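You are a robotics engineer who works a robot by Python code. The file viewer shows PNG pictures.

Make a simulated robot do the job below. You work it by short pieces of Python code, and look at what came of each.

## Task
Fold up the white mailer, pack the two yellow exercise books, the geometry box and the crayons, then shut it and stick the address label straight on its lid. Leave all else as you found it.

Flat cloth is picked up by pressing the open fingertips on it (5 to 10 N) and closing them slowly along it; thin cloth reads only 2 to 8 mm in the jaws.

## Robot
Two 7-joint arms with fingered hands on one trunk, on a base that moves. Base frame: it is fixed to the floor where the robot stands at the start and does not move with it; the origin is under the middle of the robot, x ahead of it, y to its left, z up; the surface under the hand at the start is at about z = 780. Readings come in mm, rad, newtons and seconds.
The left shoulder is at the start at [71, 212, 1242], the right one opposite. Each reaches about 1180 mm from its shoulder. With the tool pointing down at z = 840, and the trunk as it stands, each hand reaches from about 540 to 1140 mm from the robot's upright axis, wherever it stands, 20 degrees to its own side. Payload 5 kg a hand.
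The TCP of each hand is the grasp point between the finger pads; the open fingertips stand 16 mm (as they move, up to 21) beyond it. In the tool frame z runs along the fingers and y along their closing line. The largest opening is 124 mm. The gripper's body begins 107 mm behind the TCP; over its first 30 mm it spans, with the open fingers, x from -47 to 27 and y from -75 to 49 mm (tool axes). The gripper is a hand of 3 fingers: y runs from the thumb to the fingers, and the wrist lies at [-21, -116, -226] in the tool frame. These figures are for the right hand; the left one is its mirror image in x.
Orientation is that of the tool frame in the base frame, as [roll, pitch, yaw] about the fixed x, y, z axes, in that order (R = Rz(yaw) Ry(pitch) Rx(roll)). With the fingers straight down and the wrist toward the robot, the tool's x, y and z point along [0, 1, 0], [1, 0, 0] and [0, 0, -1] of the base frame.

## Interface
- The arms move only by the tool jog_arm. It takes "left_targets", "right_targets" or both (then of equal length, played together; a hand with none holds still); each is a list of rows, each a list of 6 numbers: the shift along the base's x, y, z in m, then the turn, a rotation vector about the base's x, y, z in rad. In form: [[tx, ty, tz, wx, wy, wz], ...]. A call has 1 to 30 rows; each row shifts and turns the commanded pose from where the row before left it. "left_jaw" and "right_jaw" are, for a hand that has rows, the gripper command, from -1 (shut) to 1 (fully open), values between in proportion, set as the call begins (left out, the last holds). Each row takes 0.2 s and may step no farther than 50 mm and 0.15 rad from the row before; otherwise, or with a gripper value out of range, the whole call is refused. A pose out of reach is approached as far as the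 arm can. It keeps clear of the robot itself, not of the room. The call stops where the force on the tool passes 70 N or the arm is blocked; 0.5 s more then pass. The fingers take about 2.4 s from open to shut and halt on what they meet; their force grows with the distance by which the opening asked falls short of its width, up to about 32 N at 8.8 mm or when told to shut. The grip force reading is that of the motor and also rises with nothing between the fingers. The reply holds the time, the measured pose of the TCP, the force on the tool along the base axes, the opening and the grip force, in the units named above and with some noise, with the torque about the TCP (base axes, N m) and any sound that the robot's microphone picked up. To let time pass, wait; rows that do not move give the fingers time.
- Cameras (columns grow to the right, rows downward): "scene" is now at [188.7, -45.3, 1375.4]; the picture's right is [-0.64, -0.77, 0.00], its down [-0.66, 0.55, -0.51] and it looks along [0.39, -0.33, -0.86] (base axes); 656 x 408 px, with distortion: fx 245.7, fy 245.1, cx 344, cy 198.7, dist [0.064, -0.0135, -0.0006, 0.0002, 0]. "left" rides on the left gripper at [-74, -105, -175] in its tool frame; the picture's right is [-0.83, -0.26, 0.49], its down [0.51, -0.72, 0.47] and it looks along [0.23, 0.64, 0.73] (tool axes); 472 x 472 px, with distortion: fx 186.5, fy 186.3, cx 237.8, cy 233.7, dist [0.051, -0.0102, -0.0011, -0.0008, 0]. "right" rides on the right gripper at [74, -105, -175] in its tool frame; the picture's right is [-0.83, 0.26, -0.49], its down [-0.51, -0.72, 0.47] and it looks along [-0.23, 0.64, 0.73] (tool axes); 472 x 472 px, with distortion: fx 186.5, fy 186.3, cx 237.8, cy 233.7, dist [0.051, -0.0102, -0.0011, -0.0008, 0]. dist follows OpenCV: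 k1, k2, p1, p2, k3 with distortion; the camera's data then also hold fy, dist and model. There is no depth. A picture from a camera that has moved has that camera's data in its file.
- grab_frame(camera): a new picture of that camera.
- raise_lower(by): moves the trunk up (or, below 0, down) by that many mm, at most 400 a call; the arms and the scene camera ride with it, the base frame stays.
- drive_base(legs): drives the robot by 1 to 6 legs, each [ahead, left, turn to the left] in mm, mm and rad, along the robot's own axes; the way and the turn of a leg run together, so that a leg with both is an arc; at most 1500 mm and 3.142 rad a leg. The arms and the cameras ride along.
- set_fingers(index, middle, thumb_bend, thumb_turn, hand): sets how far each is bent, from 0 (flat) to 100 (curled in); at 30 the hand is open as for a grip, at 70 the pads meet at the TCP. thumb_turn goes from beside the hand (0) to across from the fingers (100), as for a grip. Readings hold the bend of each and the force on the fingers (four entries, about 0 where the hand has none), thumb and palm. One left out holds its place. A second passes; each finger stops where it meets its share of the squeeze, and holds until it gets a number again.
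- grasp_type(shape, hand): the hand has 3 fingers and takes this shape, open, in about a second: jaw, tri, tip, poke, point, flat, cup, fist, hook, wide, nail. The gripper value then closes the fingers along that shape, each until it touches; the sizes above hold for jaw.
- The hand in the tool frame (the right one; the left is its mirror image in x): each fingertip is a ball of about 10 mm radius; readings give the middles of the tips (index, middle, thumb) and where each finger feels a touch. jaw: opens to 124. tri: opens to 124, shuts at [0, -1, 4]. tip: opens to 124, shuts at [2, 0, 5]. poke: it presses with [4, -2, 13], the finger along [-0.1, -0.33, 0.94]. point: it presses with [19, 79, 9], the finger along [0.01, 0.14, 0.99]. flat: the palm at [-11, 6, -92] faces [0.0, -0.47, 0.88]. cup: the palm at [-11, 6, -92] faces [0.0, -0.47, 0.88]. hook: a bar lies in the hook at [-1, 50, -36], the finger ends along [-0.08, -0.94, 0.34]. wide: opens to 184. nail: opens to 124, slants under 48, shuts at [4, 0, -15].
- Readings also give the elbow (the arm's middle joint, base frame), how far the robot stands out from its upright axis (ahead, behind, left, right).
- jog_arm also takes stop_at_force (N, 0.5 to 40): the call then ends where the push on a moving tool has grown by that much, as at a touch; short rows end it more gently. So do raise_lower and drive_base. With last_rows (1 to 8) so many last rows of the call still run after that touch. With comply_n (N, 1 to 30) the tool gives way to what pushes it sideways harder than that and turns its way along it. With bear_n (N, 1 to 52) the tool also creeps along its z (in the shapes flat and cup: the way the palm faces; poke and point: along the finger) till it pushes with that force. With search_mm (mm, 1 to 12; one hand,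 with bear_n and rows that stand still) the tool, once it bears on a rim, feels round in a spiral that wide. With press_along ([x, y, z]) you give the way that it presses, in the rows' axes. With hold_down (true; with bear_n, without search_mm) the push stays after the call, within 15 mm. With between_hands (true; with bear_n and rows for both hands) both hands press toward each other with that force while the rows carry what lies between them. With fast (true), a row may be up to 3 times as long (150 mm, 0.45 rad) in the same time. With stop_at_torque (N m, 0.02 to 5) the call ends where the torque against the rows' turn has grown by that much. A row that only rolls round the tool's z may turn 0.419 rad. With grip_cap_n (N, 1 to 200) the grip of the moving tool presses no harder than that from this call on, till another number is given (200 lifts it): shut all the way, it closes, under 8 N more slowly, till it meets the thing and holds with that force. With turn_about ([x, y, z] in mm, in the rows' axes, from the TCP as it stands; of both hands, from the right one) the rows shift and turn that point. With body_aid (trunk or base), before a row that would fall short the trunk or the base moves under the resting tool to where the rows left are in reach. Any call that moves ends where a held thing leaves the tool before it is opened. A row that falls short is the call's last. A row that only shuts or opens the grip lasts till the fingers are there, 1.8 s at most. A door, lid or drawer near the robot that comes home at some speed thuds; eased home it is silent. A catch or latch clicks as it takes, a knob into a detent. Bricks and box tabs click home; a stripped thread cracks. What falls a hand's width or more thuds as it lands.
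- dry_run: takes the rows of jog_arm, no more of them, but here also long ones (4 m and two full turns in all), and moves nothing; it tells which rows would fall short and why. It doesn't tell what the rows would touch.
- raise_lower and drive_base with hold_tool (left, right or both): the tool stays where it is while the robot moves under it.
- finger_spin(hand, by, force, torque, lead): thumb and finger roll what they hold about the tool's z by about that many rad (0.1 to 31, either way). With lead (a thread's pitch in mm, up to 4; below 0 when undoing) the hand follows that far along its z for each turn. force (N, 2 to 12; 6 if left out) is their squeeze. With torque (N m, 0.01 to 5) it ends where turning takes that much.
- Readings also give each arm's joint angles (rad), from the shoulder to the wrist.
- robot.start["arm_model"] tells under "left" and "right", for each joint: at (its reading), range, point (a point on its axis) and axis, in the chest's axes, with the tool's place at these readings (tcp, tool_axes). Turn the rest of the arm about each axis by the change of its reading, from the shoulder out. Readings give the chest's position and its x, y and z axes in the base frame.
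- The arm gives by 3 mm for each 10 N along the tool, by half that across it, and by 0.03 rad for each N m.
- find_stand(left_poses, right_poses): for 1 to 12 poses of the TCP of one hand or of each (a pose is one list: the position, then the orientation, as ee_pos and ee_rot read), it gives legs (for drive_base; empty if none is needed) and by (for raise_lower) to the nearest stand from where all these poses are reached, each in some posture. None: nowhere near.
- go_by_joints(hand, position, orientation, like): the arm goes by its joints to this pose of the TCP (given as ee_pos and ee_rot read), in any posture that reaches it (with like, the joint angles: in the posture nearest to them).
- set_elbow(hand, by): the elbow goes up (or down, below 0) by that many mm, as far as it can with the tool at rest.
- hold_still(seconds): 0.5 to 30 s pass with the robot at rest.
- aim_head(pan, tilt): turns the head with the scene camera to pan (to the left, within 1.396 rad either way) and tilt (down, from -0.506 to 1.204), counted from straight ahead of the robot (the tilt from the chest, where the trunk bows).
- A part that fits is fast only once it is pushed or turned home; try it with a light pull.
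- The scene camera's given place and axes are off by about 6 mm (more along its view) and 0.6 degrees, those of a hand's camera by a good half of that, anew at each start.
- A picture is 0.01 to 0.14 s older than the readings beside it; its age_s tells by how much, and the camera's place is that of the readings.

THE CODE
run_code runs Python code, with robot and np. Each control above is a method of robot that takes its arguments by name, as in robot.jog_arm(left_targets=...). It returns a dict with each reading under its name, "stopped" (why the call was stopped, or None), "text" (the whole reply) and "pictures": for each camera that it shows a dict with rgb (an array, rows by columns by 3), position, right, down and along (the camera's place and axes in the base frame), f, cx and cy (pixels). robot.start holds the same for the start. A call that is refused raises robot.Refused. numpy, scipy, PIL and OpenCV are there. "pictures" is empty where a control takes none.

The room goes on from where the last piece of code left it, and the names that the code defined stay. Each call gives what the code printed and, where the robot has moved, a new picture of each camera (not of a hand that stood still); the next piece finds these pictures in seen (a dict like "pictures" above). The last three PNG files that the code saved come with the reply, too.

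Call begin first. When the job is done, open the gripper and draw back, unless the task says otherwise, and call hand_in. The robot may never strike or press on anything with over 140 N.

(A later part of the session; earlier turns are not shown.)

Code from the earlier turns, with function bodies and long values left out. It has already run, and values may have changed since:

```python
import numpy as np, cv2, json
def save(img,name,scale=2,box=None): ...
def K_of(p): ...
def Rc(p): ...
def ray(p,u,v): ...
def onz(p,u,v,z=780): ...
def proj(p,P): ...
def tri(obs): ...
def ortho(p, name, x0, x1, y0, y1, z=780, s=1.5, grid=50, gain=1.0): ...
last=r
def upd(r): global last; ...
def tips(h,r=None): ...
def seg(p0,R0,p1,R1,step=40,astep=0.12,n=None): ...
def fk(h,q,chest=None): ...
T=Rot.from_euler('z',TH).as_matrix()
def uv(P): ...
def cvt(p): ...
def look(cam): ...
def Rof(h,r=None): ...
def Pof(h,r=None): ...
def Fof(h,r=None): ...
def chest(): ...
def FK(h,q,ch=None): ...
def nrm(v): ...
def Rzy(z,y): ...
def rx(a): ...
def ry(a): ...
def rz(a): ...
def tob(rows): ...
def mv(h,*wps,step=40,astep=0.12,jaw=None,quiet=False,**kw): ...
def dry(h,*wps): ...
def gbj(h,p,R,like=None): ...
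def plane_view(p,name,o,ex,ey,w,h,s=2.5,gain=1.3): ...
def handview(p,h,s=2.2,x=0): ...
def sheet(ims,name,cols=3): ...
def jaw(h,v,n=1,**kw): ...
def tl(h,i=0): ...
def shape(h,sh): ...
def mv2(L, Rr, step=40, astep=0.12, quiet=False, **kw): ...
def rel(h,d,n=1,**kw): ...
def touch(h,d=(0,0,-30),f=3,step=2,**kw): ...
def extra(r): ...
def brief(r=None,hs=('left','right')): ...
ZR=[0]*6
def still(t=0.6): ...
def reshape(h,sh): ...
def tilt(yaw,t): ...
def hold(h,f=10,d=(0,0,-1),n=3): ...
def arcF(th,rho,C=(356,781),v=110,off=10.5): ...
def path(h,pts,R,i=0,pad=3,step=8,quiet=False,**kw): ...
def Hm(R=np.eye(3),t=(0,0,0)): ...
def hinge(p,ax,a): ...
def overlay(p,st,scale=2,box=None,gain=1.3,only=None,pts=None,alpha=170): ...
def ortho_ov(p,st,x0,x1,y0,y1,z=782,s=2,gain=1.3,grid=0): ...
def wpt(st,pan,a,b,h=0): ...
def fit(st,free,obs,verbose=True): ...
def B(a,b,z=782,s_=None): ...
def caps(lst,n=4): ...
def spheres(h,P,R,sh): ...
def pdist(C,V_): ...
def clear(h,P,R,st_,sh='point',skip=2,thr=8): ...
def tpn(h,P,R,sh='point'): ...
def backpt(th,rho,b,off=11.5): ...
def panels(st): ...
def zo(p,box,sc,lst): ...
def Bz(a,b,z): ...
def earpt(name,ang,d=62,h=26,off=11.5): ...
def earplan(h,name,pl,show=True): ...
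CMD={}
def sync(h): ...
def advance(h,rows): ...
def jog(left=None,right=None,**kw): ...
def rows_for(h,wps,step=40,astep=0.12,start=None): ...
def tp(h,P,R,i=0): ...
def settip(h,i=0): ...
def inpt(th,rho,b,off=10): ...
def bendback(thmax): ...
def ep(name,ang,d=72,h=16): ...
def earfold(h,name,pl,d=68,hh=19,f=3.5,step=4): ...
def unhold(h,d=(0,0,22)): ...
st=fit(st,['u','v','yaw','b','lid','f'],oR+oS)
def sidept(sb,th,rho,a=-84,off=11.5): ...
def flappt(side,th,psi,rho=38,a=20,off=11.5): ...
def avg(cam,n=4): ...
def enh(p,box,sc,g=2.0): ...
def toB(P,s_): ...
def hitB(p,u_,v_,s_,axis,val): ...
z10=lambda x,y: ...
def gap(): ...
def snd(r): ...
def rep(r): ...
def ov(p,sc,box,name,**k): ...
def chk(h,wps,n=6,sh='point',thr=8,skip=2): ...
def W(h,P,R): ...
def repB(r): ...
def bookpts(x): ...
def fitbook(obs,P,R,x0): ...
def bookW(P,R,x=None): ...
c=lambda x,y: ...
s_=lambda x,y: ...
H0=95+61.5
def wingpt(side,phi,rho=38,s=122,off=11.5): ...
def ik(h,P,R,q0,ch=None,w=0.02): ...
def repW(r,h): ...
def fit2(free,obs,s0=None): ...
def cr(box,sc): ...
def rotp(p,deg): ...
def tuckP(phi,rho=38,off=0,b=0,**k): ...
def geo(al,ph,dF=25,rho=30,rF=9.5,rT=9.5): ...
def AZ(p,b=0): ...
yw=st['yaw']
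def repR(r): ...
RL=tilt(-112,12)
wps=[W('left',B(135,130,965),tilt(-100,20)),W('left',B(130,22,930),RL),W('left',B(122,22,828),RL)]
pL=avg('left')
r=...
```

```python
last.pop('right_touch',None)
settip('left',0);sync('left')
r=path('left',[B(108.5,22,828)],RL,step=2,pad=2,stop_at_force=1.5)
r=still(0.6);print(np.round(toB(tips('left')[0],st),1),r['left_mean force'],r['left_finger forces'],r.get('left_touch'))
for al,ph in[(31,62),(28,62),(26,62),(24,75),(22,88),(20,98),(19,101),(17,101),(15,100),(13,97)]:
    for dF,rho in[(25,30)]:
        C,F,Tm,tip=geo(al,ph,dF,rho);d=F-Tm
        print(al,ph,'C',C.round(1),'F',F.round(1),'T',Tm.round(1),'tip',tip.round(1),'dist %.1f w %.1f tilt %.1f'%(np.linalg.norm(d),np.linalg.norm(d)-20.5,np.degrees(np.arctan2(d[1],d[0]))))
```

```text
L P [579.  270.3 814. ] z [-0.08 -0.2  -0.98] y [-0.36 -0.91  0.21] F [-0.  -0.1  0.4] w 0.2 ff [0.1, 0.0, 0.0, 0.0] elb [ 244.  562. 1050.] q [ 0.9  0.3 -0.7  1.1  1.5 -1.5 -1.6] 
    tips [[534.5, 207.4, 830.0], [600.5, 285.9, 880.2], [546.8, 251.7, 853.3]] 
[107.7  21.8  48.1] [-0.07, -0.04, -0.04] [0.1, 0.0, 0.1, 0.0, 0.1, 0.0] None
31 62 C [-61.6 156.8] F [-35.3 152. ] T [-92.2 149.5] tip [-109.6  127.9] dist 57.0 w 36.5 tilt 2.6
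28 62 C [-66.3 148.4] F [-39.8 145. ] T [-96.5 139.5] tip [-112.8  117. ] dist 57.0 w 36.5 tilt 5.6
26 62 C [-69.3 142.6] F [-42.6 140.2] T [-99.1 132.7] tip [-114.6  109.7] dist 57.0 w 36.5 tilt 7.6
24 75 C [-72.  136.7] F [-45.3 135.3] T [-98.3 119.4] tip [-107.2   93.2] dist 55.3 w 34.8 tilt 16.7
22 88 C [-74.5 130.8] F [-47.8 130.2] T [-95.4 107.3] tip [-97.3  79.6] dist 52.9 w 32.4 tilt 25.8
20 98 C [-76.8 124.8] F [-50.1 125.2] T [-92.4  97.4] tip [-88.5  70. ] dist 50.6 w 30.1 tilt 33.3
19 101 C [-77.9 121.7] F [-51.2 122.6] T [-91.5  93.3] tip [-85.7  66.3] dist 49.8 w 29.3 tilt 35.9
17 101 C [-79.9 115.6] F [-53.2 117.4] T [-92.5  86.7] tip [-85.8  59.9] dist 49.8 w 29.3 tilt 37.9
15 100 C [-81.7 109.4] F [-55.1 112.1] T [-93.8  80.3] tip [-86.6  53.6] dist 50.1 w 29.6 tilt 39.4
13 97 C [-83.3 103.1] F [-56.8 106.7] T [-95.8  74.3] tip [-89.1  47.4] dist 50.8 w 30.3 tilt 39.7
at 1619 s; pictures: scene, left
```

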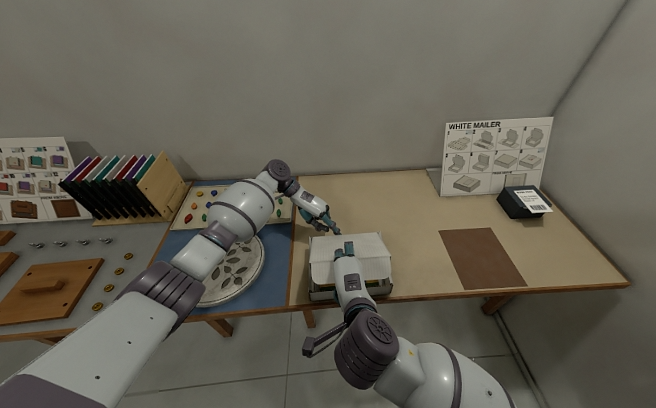

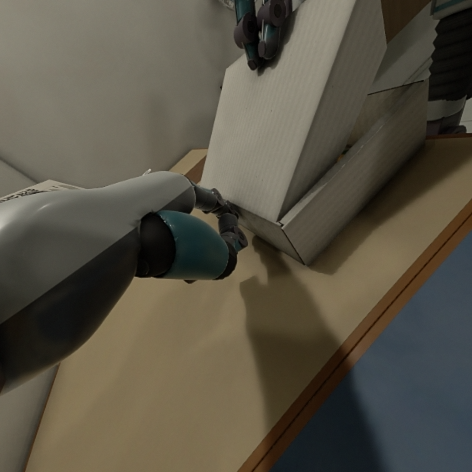

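```python
def zf(w): return 4.2+4.5*(1-((w-62)/62.)**2)
CORR=np.zeros(3)
def vpose(F,t,w,b=15):
    R=tilt(yw,t); tl_=np.array([-3.7,w/2+9.7,zf(w)])+CORR
    return (AZ(F,b)-R@tl_,R)
def repV(r=None):
    r=still(0.5)
    tb=np.array([toB(x,st) for x in tips('right')]);F=(tb[0]+tb[1])/2
    d=F[[0,2]]-[97,61.5];al=np.degrees(np.arctan2(d[1],-d[0])-np.arcsin(11/np.linalg.norm(d)))
    print('F',tb[0].round(1),tb[1].round(1),'T',tb[2].round(1),'al %.1f'%al,'w',r['right_grip_width'],'tl',r['right_fingertips'],'\n   Fr',(T.T@np.array(r['right_mean force'])).round(1),'ff',r['right_finger forces'],r.get('right_touch'),'Fl',(T.T@np.array(r['left_mean force'])).round(1),r['left_finger forces'][0])
    return tb
def vstep(F,t,w,n=2,pad=2,**kw):
    P1,R1=vpose(F,t,w);P0,R0=CMD['right']
    rows=seg(P0,R0,P1,R1,1000,3,n)
    r=jog(right=rows+[ZR]*pad,right_jaw=float(np.clip(w/62-1,-1,1)),**kw)
    if r['stopped']: print('STOPPED',r['stopped'])
    s=snd(r)
    if s: print(s)
    return r
sync('right')
r=vstep(geo(29,62,30)[1],22,124,n=6,stop_at_force=5);repV()
r=vstep(geo(25,62,30)[1],20,124,n=6,stop_at_force=5);repV()
```

```text
F [-32.   26.8 144.2] [-31.1   2.8 143.9] T [-166.3   19.    91. ] al 28.6 w 121.4 tl [[8.1, 71.4, 4.1], [-15.8, 72.2, 4.7], [0.0, -73.0, 2.0]] 
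   Fr [0.3 0.3 1. ] ff [0.2, 0.7, 0.1, 0.1, 0.0, 0.0] [None, [-15.5, 65.5, 11.2], None] Fl [-0.3 -0.1  0.1] 0.1
F [-39.1  26.4 135.6] [-38.2   2.5 135.3] T [-175.3   18.8   87.7] al 24.5 w 121.4 tl [[8.1, 71.4, 4.1], [-15.8, 72.2, 4.7], [0.0, -73.0, 2.0]] 
   Fr [ 0.6 -0.3  0.6] ff [0.1, 1.1, 0.0, 0.0, 0.1, 0.1] [None, [-16.5, 65.9, 11.3], None] Fl [ 0.5  0.1 -0.1] 0.1
at 1624 s; pictures: scene, right
```

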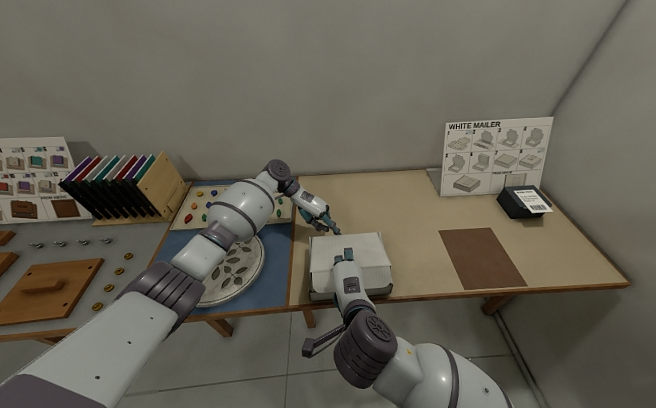

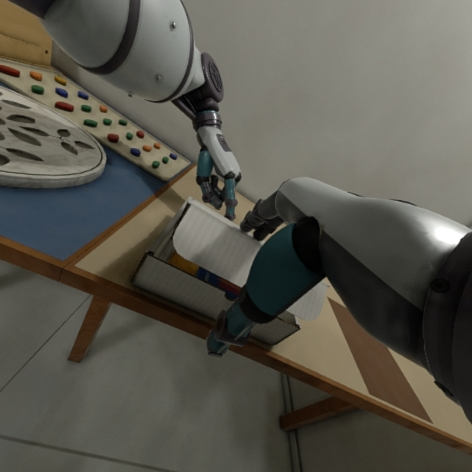

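```python
Fa=geo(23,62,28)[1]
for t,w in[(17,108),(15,92),(14.5,76),(14.5,62)]:
    r=vstep(Fa,t,w,n=2,pad=3)
    tb=repV()
    if np.linalg.norm(Fof('right'))>5: break
st['lid']=69
pR=avg('right');pL=avg('left')
ov(pR,4,(110,170,350,370),'r.png',only=['lid','t','f','wl'])
save(pL['rgb'],'l.png',3,(172,0,472,300))
```

```text
F [-45.6  26.6 132.2] [-38.5   3.5 134.6] T [-163.5   18.6   97.3] al 23.3 w 115.4 tl [[8.1, 61.5, 6.1], [-15.0, 69.1, 5.9], [-0.4, -61.4, 4.5]] 
   Fr [ 0.9 -0.3  0.9] ff [0.9, 0.1, 0.1, 0.0, 0.0, 0.0] [[7.5, 56.1, 12.4], None, None] Fl [-0.4 -0.   0.1] 0.0
F [-37.4  25.6 133.8] [-29.6   2.9 136.4] T [-156.    17.8  104. ] al 25.2 w 115.1 tl [[7.7, 60.8, 6.3], [-15.0, 69.1, 5.9], [-0.4, -61.4, 4.5]] 
   Fr [0.1 0.1 0.8] ff [0.7, 0.1, 0.0, 0.1, 0.0, 0.1] [[7.7, 54.5, 13.1], None, None] Fl [ 0.1 -0.2  0. ] 0.1
F [-29.9  26.9 135.8] [-22.    4.2 138.3] T [-148.6   19.   106.8] al 27.2 w 115.0 tl [[7.7, 60.8, 6.3], [-15.0, 69.1, 5.9], [-0.4, -61.4, 4.5]] 
   Fr [ 0.1 -0.2  0.5] ff [0.5, 0.0, 0.0, 0.0, 0.0, 0.0] [[8.7, 55.5, 11.9], None, None] Fl [ 0.3  0.3 -0.2] 0.0
F [-23.6  26.2 138.9] [-15.7   3.5 141.4] T [-142.3   18.2  109.9] al 29.5 w 115.0 tl [[7.7, 60.8, 6.3], [-15.0, 69.1, 5.9], [-0.4, -61.4, 4.5]] 
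   Fr [ 1.  -0.3  0.4] ff [0.7, 0.0, 0.0, 0.0, 0.1, 0.0] [[6.9, 55.2, 11.2], None, None] Fl [-0.2 -0.1 -0.1] 0.0
at 1631 s; pictures: scene, right, r.png, l.png
```

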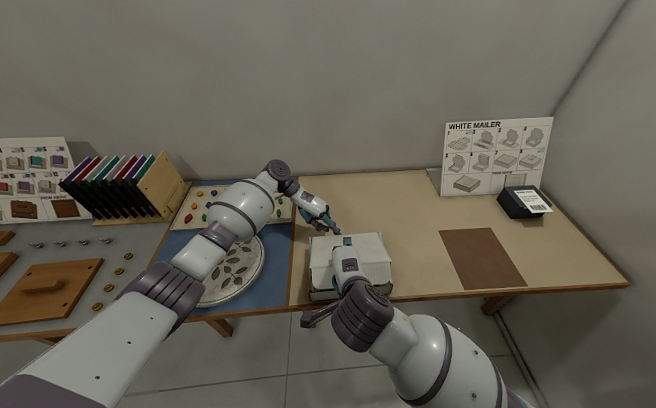

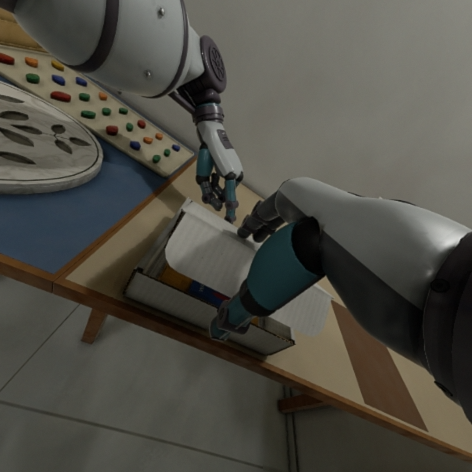

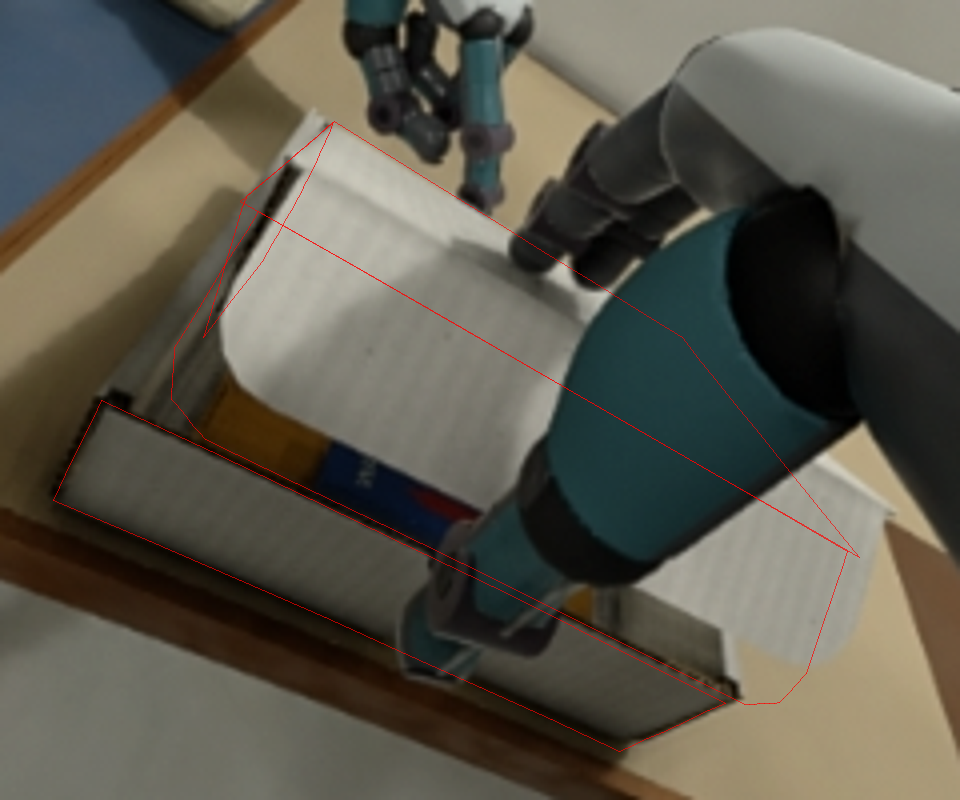

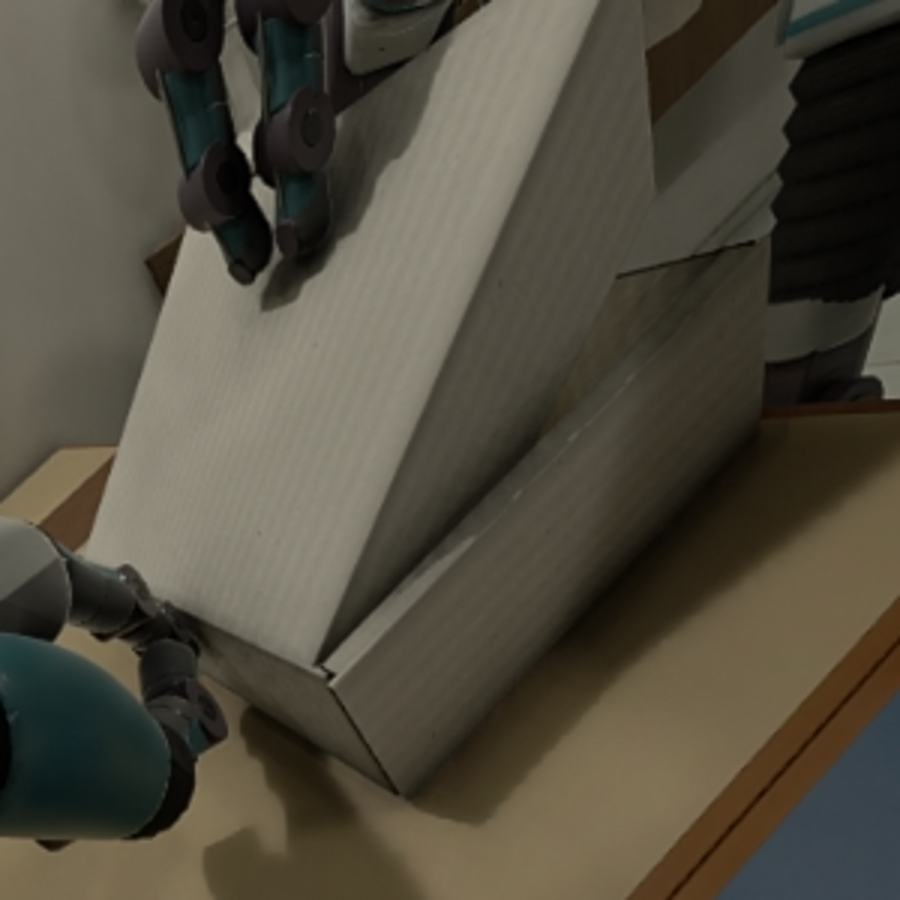

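```python
r=jaw('right',1,n=3);still(0.5);sync('right')
P0,R0=CMD['right']
r=mv('right',(P0+np.array([0,0,25]),R0),(P0+np.array([-5,0,85]),tilt(yw,25)),step=8,astep=0.04,stop_at_force=5,quiet=True)
repV()
r=jaw('right',32/62-1,n=8);tb=repV()
pR=avg('right');pL=avg('left');pS=avg('scene')
st['lid']=57
ov(pR,4,(110,190,350,390),'r.png',only=['lid','t','f','wl'])
ov(pS,7,(290,220,410,320),'s.png',only=['lid','t','f'])
```

```text
F [-22.7  27.2 241.4] [-22.5   4.3 242.2] T [-154.5   19.7  182.7] al 53.5 w 115.0 tl [[8.0, 71.0, 4.1], [-14.9, 71.6, 3.5], [0.1, -73.2, 1.9]] 
   Fr [0.  0.4 0.2] ff [0.0, 0.1, 0.0, 0.1, 0.0, 0.1] None Fl [0.2 0.4 0.1] 0.0
F [-63.   27.4 221.4] [-64.   4. 222.] T [-111.1   19.1  200.2] al 42.2 w 31.0 tl [[8.2, 26.0, 5.2], [-15.2, 25.4, 4.3], [-0.3, -26.5, 4.2]] 
   Fr [-0.4  0.1 -0.3] ff [0.0, 0.1, 0.0, 0.0, 0.0, 0.0] None Fl [-0.   0.3  0.1] 0.1
at 1647 s; pictures: scene, right, r.png, s.png
```

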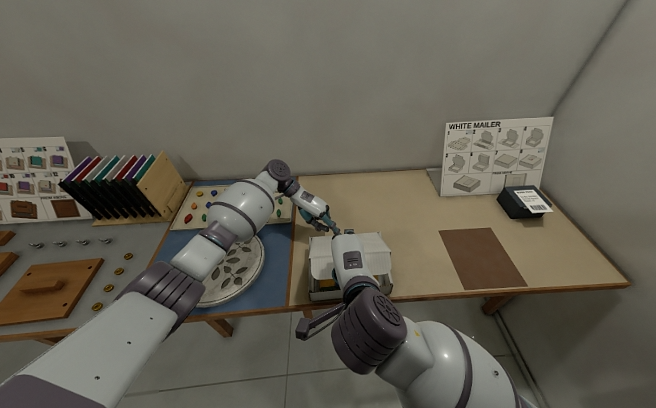

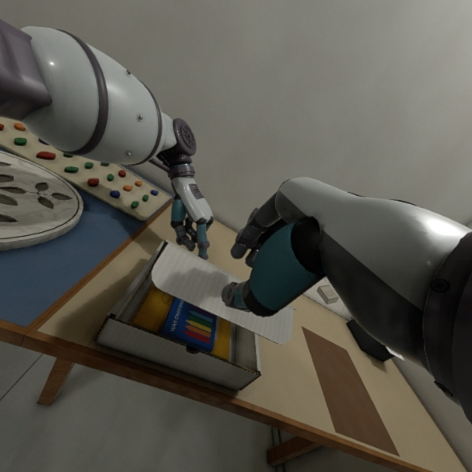

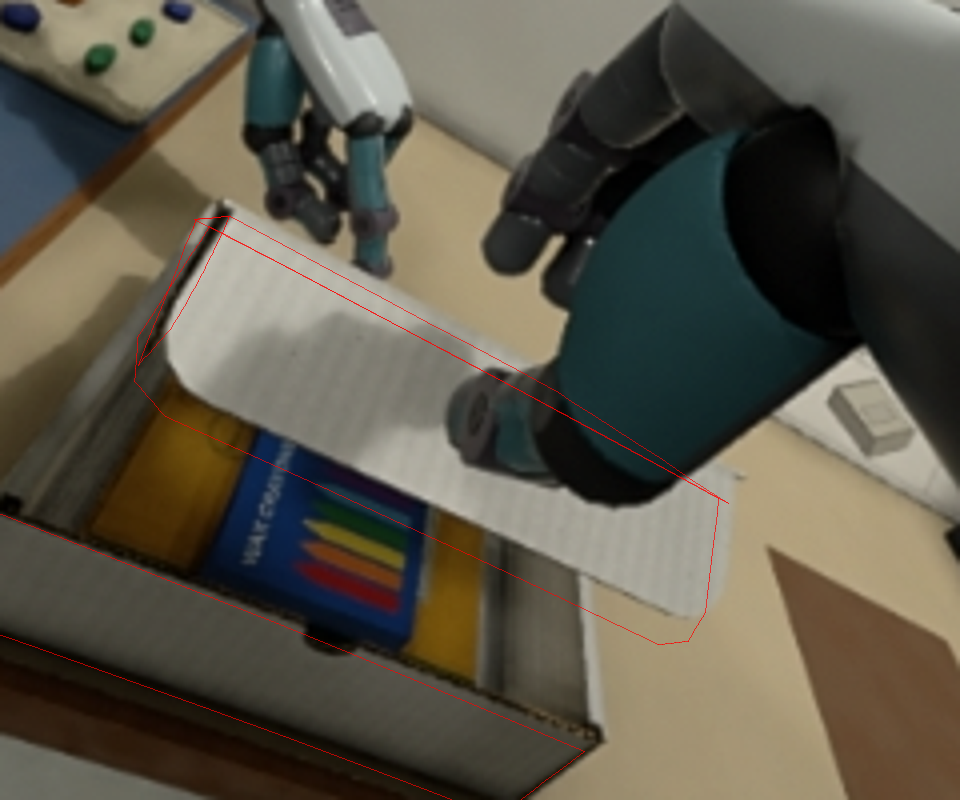

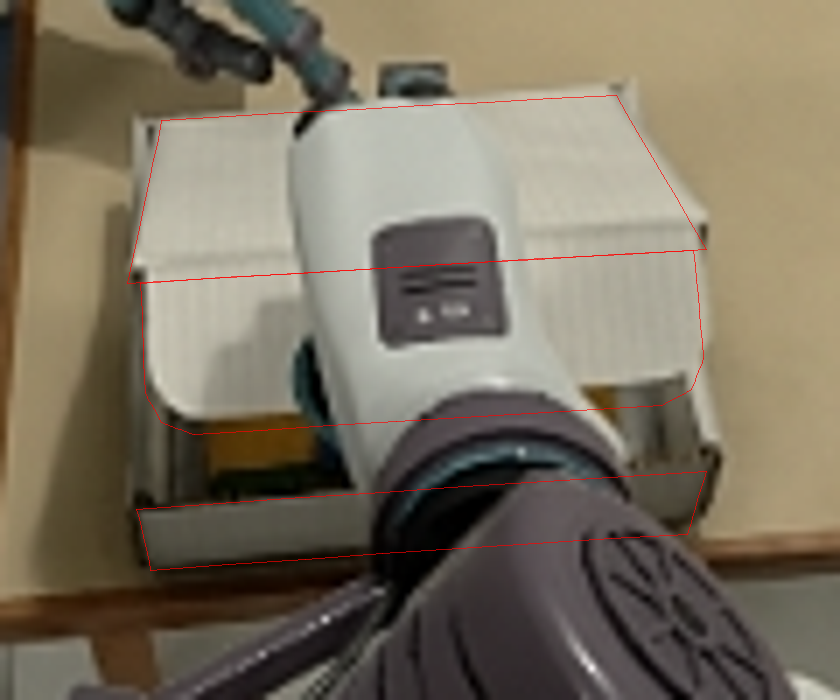

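```python
c=cr((110,190,350,390),4)
obs=[(pR,c(220,204),'lid',H0+185,112),(pR,c(745,475),'lid',H0+185,-112),(pR,c(195,397),'t',H0+185+56,88),(pR,c(683,616),'t',H0+185+56,-88),(pR,c(598,738),'f',*[None,None])]
o=fit2(['lid','t'],obs[:4])
o=fit2(['lid','t','v'],obs[:4])
o=fit2(['lid','t','v','u','yaw'],obs[:4])
s2=dict(st,**fit2(['lid','t','v'],obs[:4]))
overlay(pR,s2,4,(90,190,330,410),only=['lid','t','f','wl','sl','sr']).save('r.png')
```

```text
{'lid': 54.3, 't': 60.3} [-2.3 -2.1 -1.7  1.8 -2.  -3.5 -1.2  0.5]
{'lid': 54.1, 't': 64.4, 'v': 180.2} [ 0.4 -1.2  0.1  2.4  0.4 -1.8 -0.9  1.2]
{'lid': 53.6, 't': 65.1, 'v': 181.8, 'u': 425.9, 'yaw': 2.8} [-0.6 -0.4  0.   0.6  0.6  0.2 -0.1 -0.3]
{'lid': 54.1, 't': 64.4, 'v': 180.2} [ 0.4 -1.2  0.1  2.4  0.4 -1.8 -0.9  1.2]
at 1647 s; pictures: r.png
```

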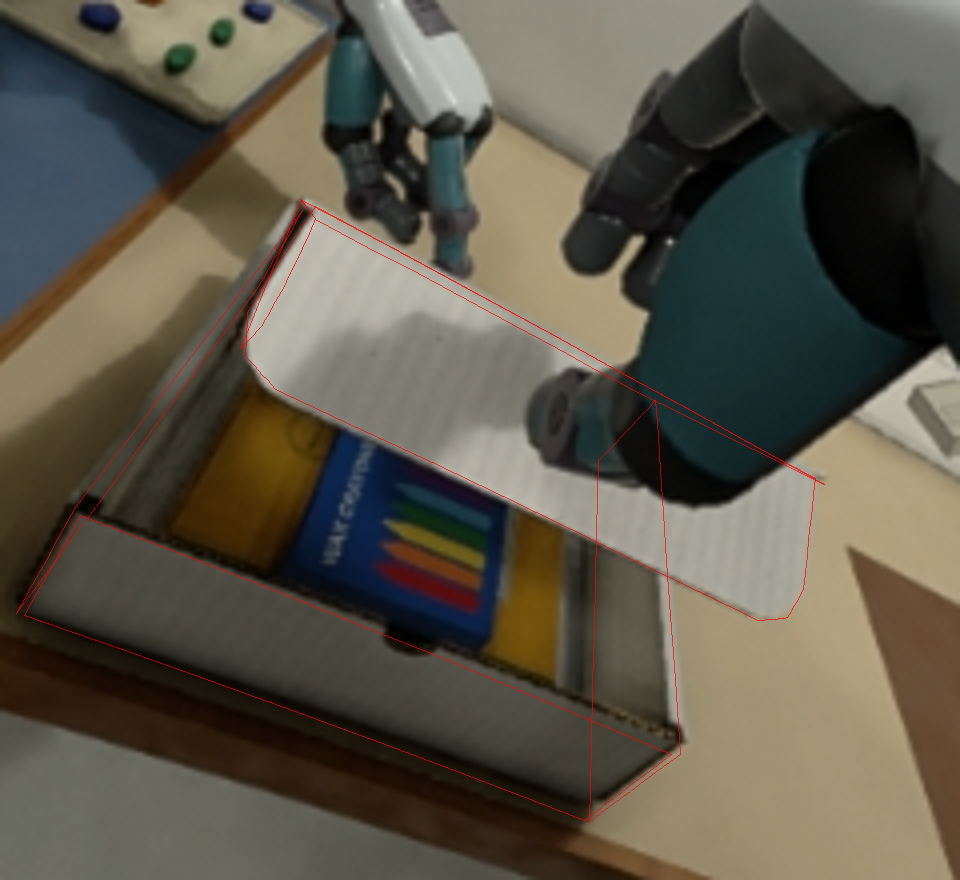

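```python
settip('right',2);sync('right');RV=tilt(yw,35)
def TT(al,ph,rho,off=0): return AZ(geo(al,ph,25,rho,rT=10.5+off)[2],19)
r=path('right',[TT(38,64,40,14)],RV,step=10,stop_at_force=4,quiet=True);repV()
r=path('right',[TT(38,64,40,0),TT(33,65,39.5)],RV,step=3,stop_at_force=5,quiet=True);repV()
r=path('right',[TT(28,67,38.5),TT(25,74,36.5)],RV,step=3,stop_at_force=7,quiet=True);repV()
pR=avg('right');pL=avg('left')
s2=dict(st,v=181,lid=67,t=74)
overlay(pR,s2,4,(110,170,350,390),only=['lid','t','f']).save('r.png')
save(pL['rgb'],'l.png',3,(172,0,472,300))
```

```text
F [-52.9  25.9 207.1] [-53.8   2.5 207.4] T [-96.2  17.4 177.5] al 41.1 w 31.0 tl [[8.2, 26.0, 5.2], [-15.2, 25.4, 4.3], [-0.3, -26.5, 4.2]] 
   Fr [ 0.1  0.7 -0.3] ff [0.0, 0.0, 0.1, 0.0, 0.0, 0.0] None Fl [ 0.2  0.1 -0.2] 0.0
F [-53.8  26.1 179.5] [-54.7   2.7 179.8] T [-97.4  18.  150.9] al 34.7 w 33.5 tl [[8.2, 26.0, 5.2], [-15.2, 25.4, 4.3], [0.2, -26.1, 3.3]] 
   Fr [0.  0.2 0.2] ff [0.1, 0.1, 0.1, 0.0, 0.4, 0.0] [None, None, [4.8, -31.4, 16.2]] Fl [0.1 0.2 0.1] 0.0
F [-58.5  26.7 148.2] [-59.4   3.3 148.5] T [-102.4   18.8  118.3] al 25.6 w 31.4 tl [[8.2, 26.0, 5.2], [-15.2, 25.4, 4.3], [0.4, -27.2, 4.2]] 
   Fr [-1.  -0.3  0.9] ff [0.0, 0.0, 0.0, 0.1, 1.3, 0.0] [None, None, [4.1, -30.2, 15.6]] Fl [-0.4  0.2  0.1] 0.0
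at 1657 s; pictures: scene, right, r.png, l.png
```

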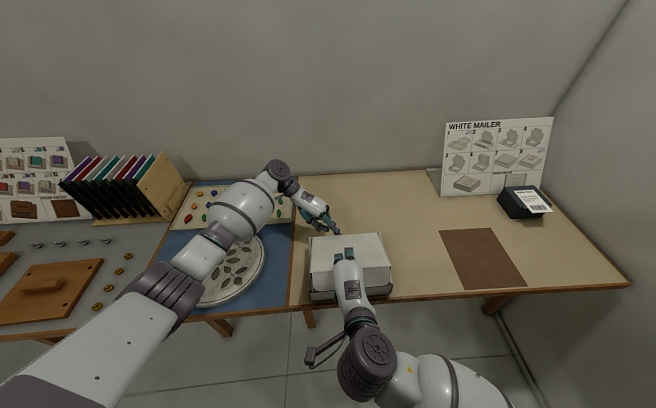

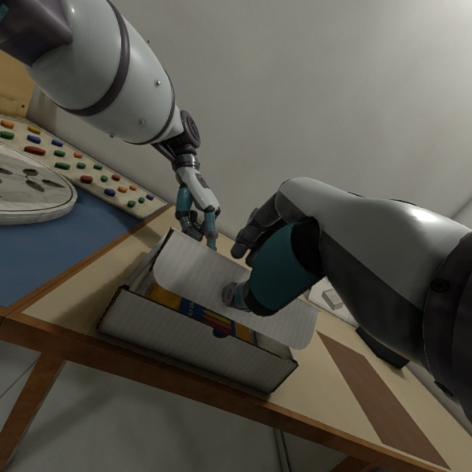

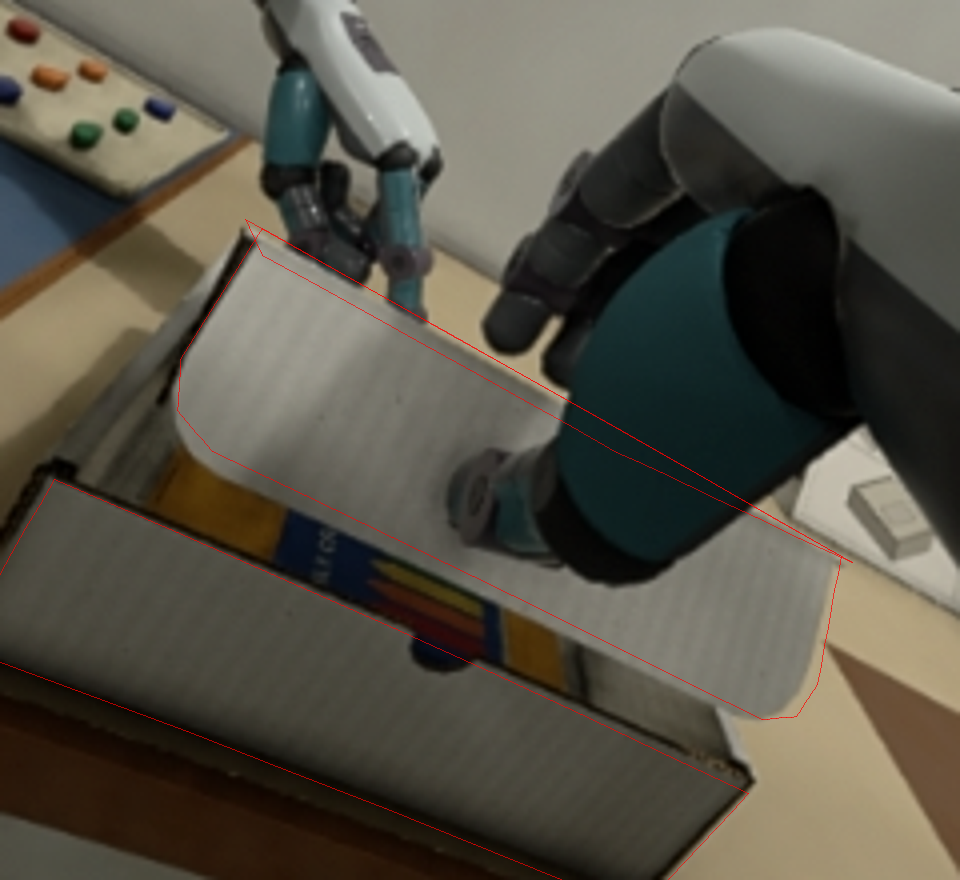

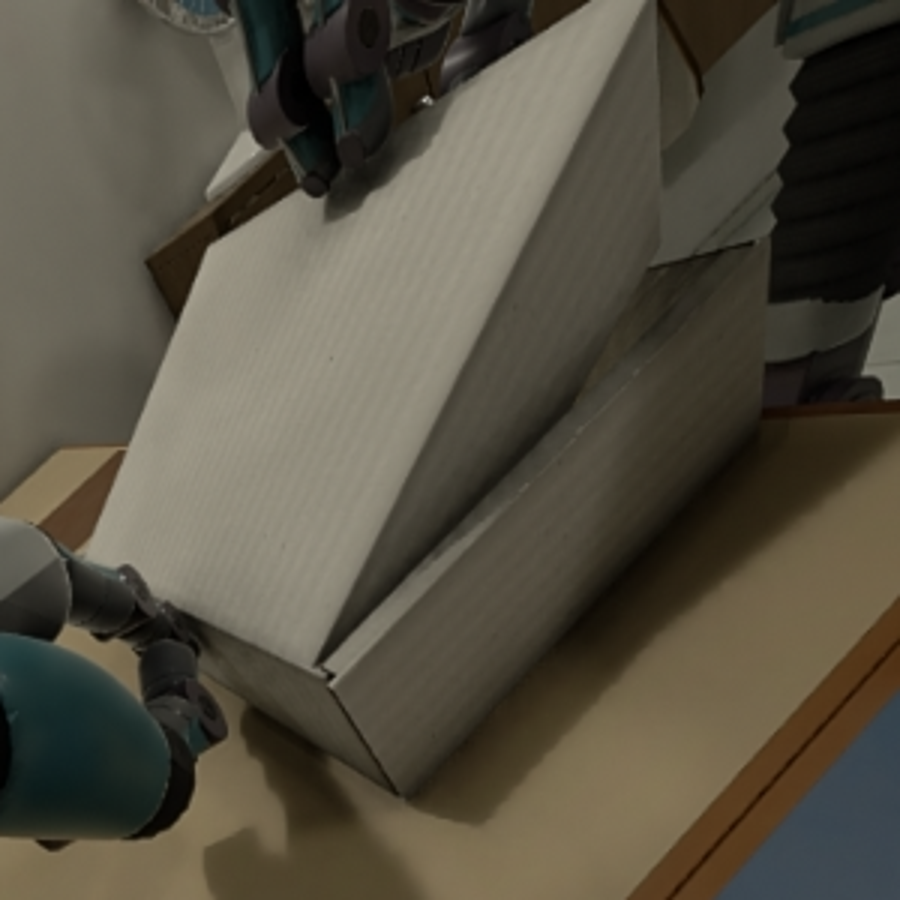

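```python
r=path('right',[TT(23,87,34.5)],RV,step=2,stop_at_force=8,quiet=True);repV()
r=path('right',[TT(21.3,98,32)],RV,step=2,stop_at_force=8,quiet=True);repV()
pR=avg('right');pL=avg('left');pS=avg('scene')
s2=dict(st,v=181,lid=71,t=98)
overlay(pR,s2,4,(110,170,350,390),only=['lid','t','f']).save('r.png')
save(pL['rgb'],'l.png',3,(172,0,472,300))
overlay(pS,s2,7,(290,220,410,320),only=['lid','t','f']).save('s.png')
```

```text
F [-55.7  27.6 135.5] [-56.6   4.2 135.8] T [-98.3  19.7 106.4] al 22.1 w 32.2 tl [[8.2, 26.0, 5.2], [-15.2, 25.4, 4.3], [0.4, -25.6, 4.3]] 
   Fr [-3.4 -0.   1. ] ff [0.0, 0.1, 0.0, 0.1, 3.4, 0.0] [None, None, [-0.4, -22.0, 11.4]] Fl [ 1.4  0.3 -0.3] 1.1
F [-51.6  28.5 128.2] [-52.6   5.1 128.5] T [-96.2  19.6  99.1] al 20.3 w 33.2 tl [[8.2, 26.0, 5.2], [-15.2, 25.4, 4.3], [-0.7, -27.2, 3.2]] 
   Fr [-4.1 -0.1  1.5] ff [0.1, 0.1, 0.0, 0.0, 4.7, 0.0] [None, None, [0.2, -20.6, 9.9]] Fl [ 2.  -0.3  0.1] 2.0
at 1662 s; pictures: scene, right, left, r.png, l.png, s.png
```

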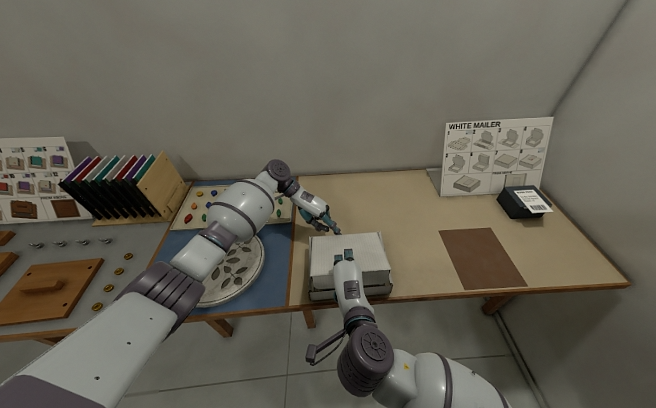

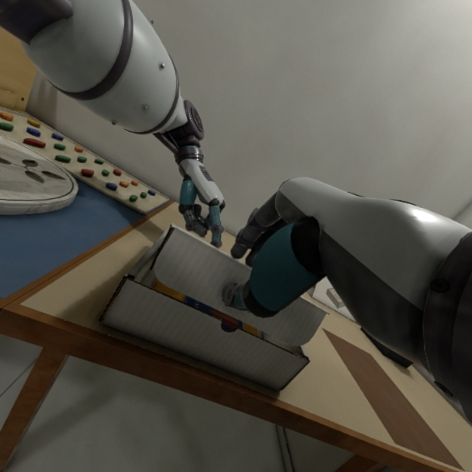

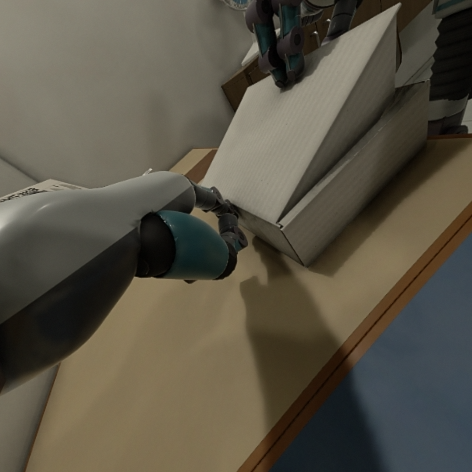

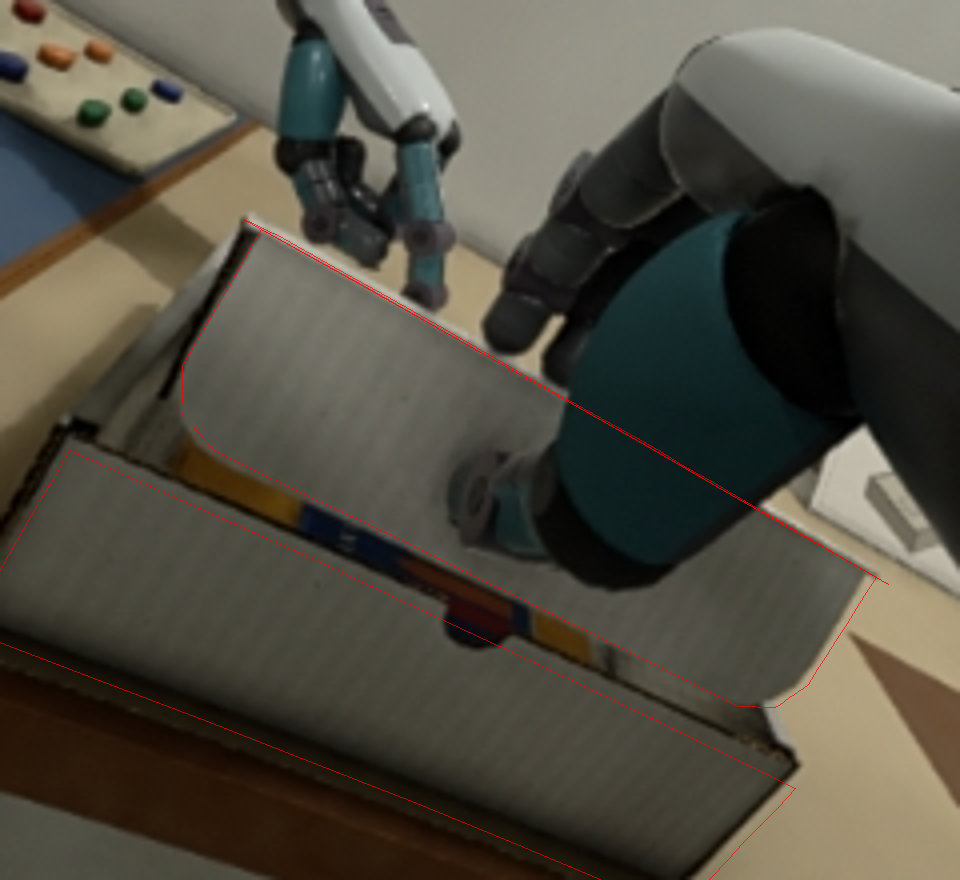

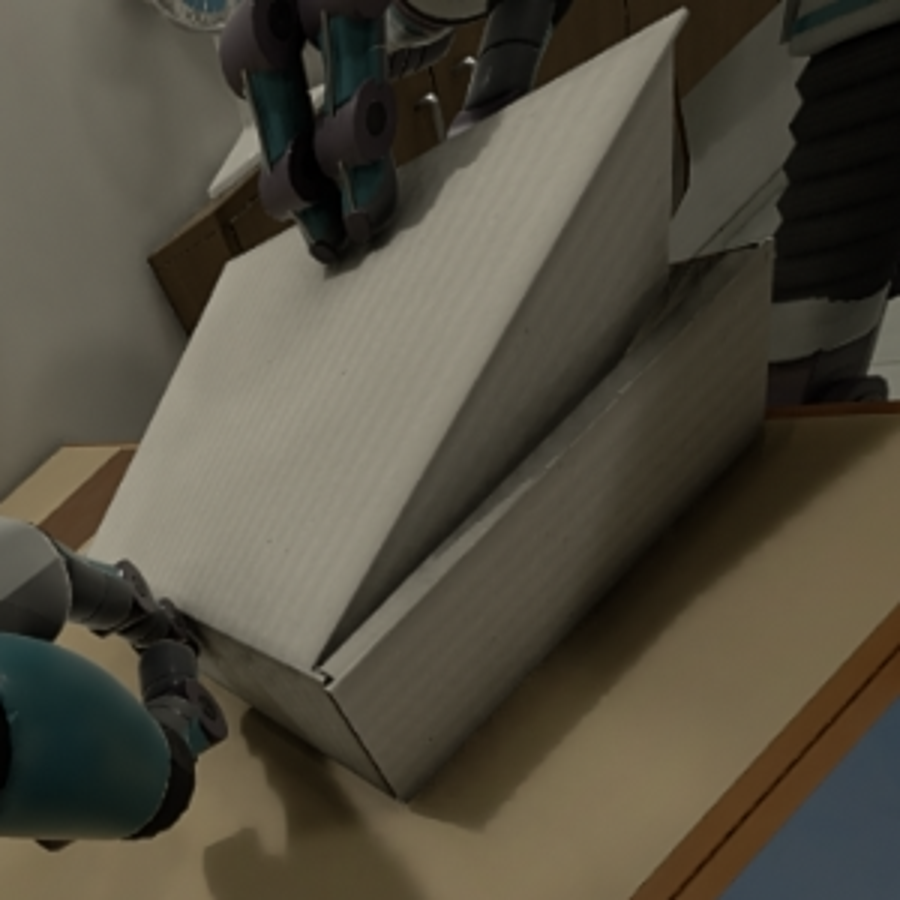

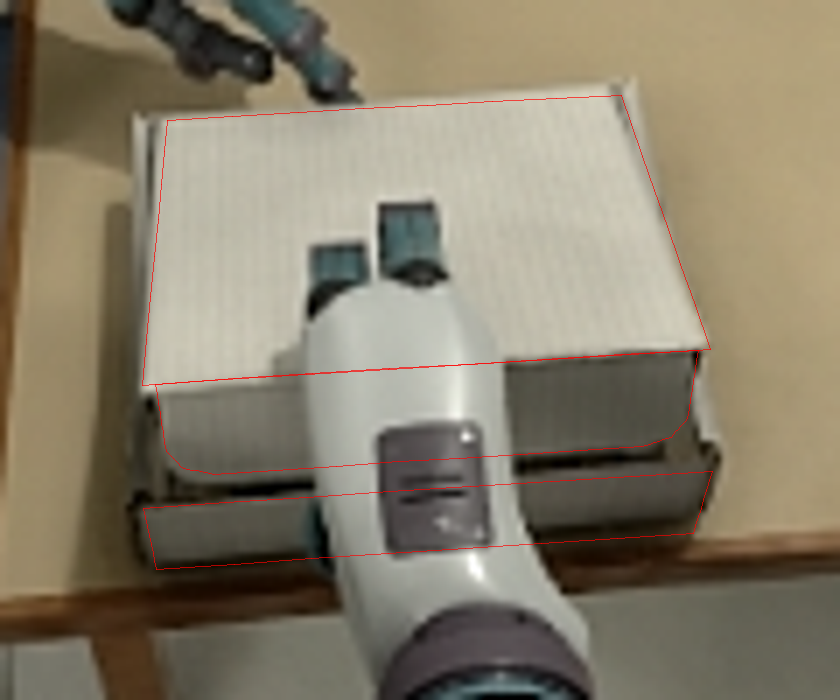

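```python
print(TT(21.3,98,32).round(1), toB(TT(21.3,98,32),st).round(1))
p1=toB(TT(21.3,98,32),st)
def PB(a,z,b=19): return B(a,b,782+z)
r=path('right',[PB(p1[0]+2.5,p1[2]-3)],RV,step=1.5,stop_at_force=8,quiet=True);repV()
r=path('right',[PB(p1[0]+1.5,p1[2]-10)],RV,step=1.5,stop_at_force=3,quiet=True);repV()
pR=avg('right');pL=avg('left');pS=avg('scene')
s2=dict(st,u=429.5,v=181.5,lid=74,t=101)
overlay(pR,s2,4,(110,170,350,390),only=['lid','t','f'],alpha=90).save('r.png')
save(pL['rgb'],'l.png',6,(322,0,472,150))
save(pS['rgb'],'s.png',7,(290,220,410,320))
```

```text
[334.2 200.7 882. ] [-92.9  19.  100. ]
F [-48.8  28.  125.5] [-49.8   4.6 125.8] T [-93.5  20.5  96.9] al 19.7 w 33.0 tl [[8.2, 26.0, 5.2], [-15.2, 25.4, 4.3], [0.7, -27.0, 2.9]] 
   Fr [-4.9  0.2  1.3] ff [0.1, 0.1, 0.0, 0.0, 4.4, 0.0] [None, None, [0.2, -20.6, 8.8]] Fl [ 2.4  0.4 -0.3] 2.6
F [-49.6  27.2 117.5] [-50.    4.  117.2] T [-93.7  19.2  88. ] al 16.8 w 31.1 tl [[8.2, 26.0, 5.2], [-15.0, 25.5, 5.1], [0.3, -27.0, 3.8]] 
   Fr [-4.6 -0.4  1.6] ff [0.1, 0.7, 0.1, 0.0, 5.2, 0.0] [None, [-19.0, 20.7, 13.6], [-0.3, -20.2, 8.4]] Fl [ 2.8  0.  -0.2] 2.9
at 1667 s; pictures: scene, right, r.png, l.png, s.png
```

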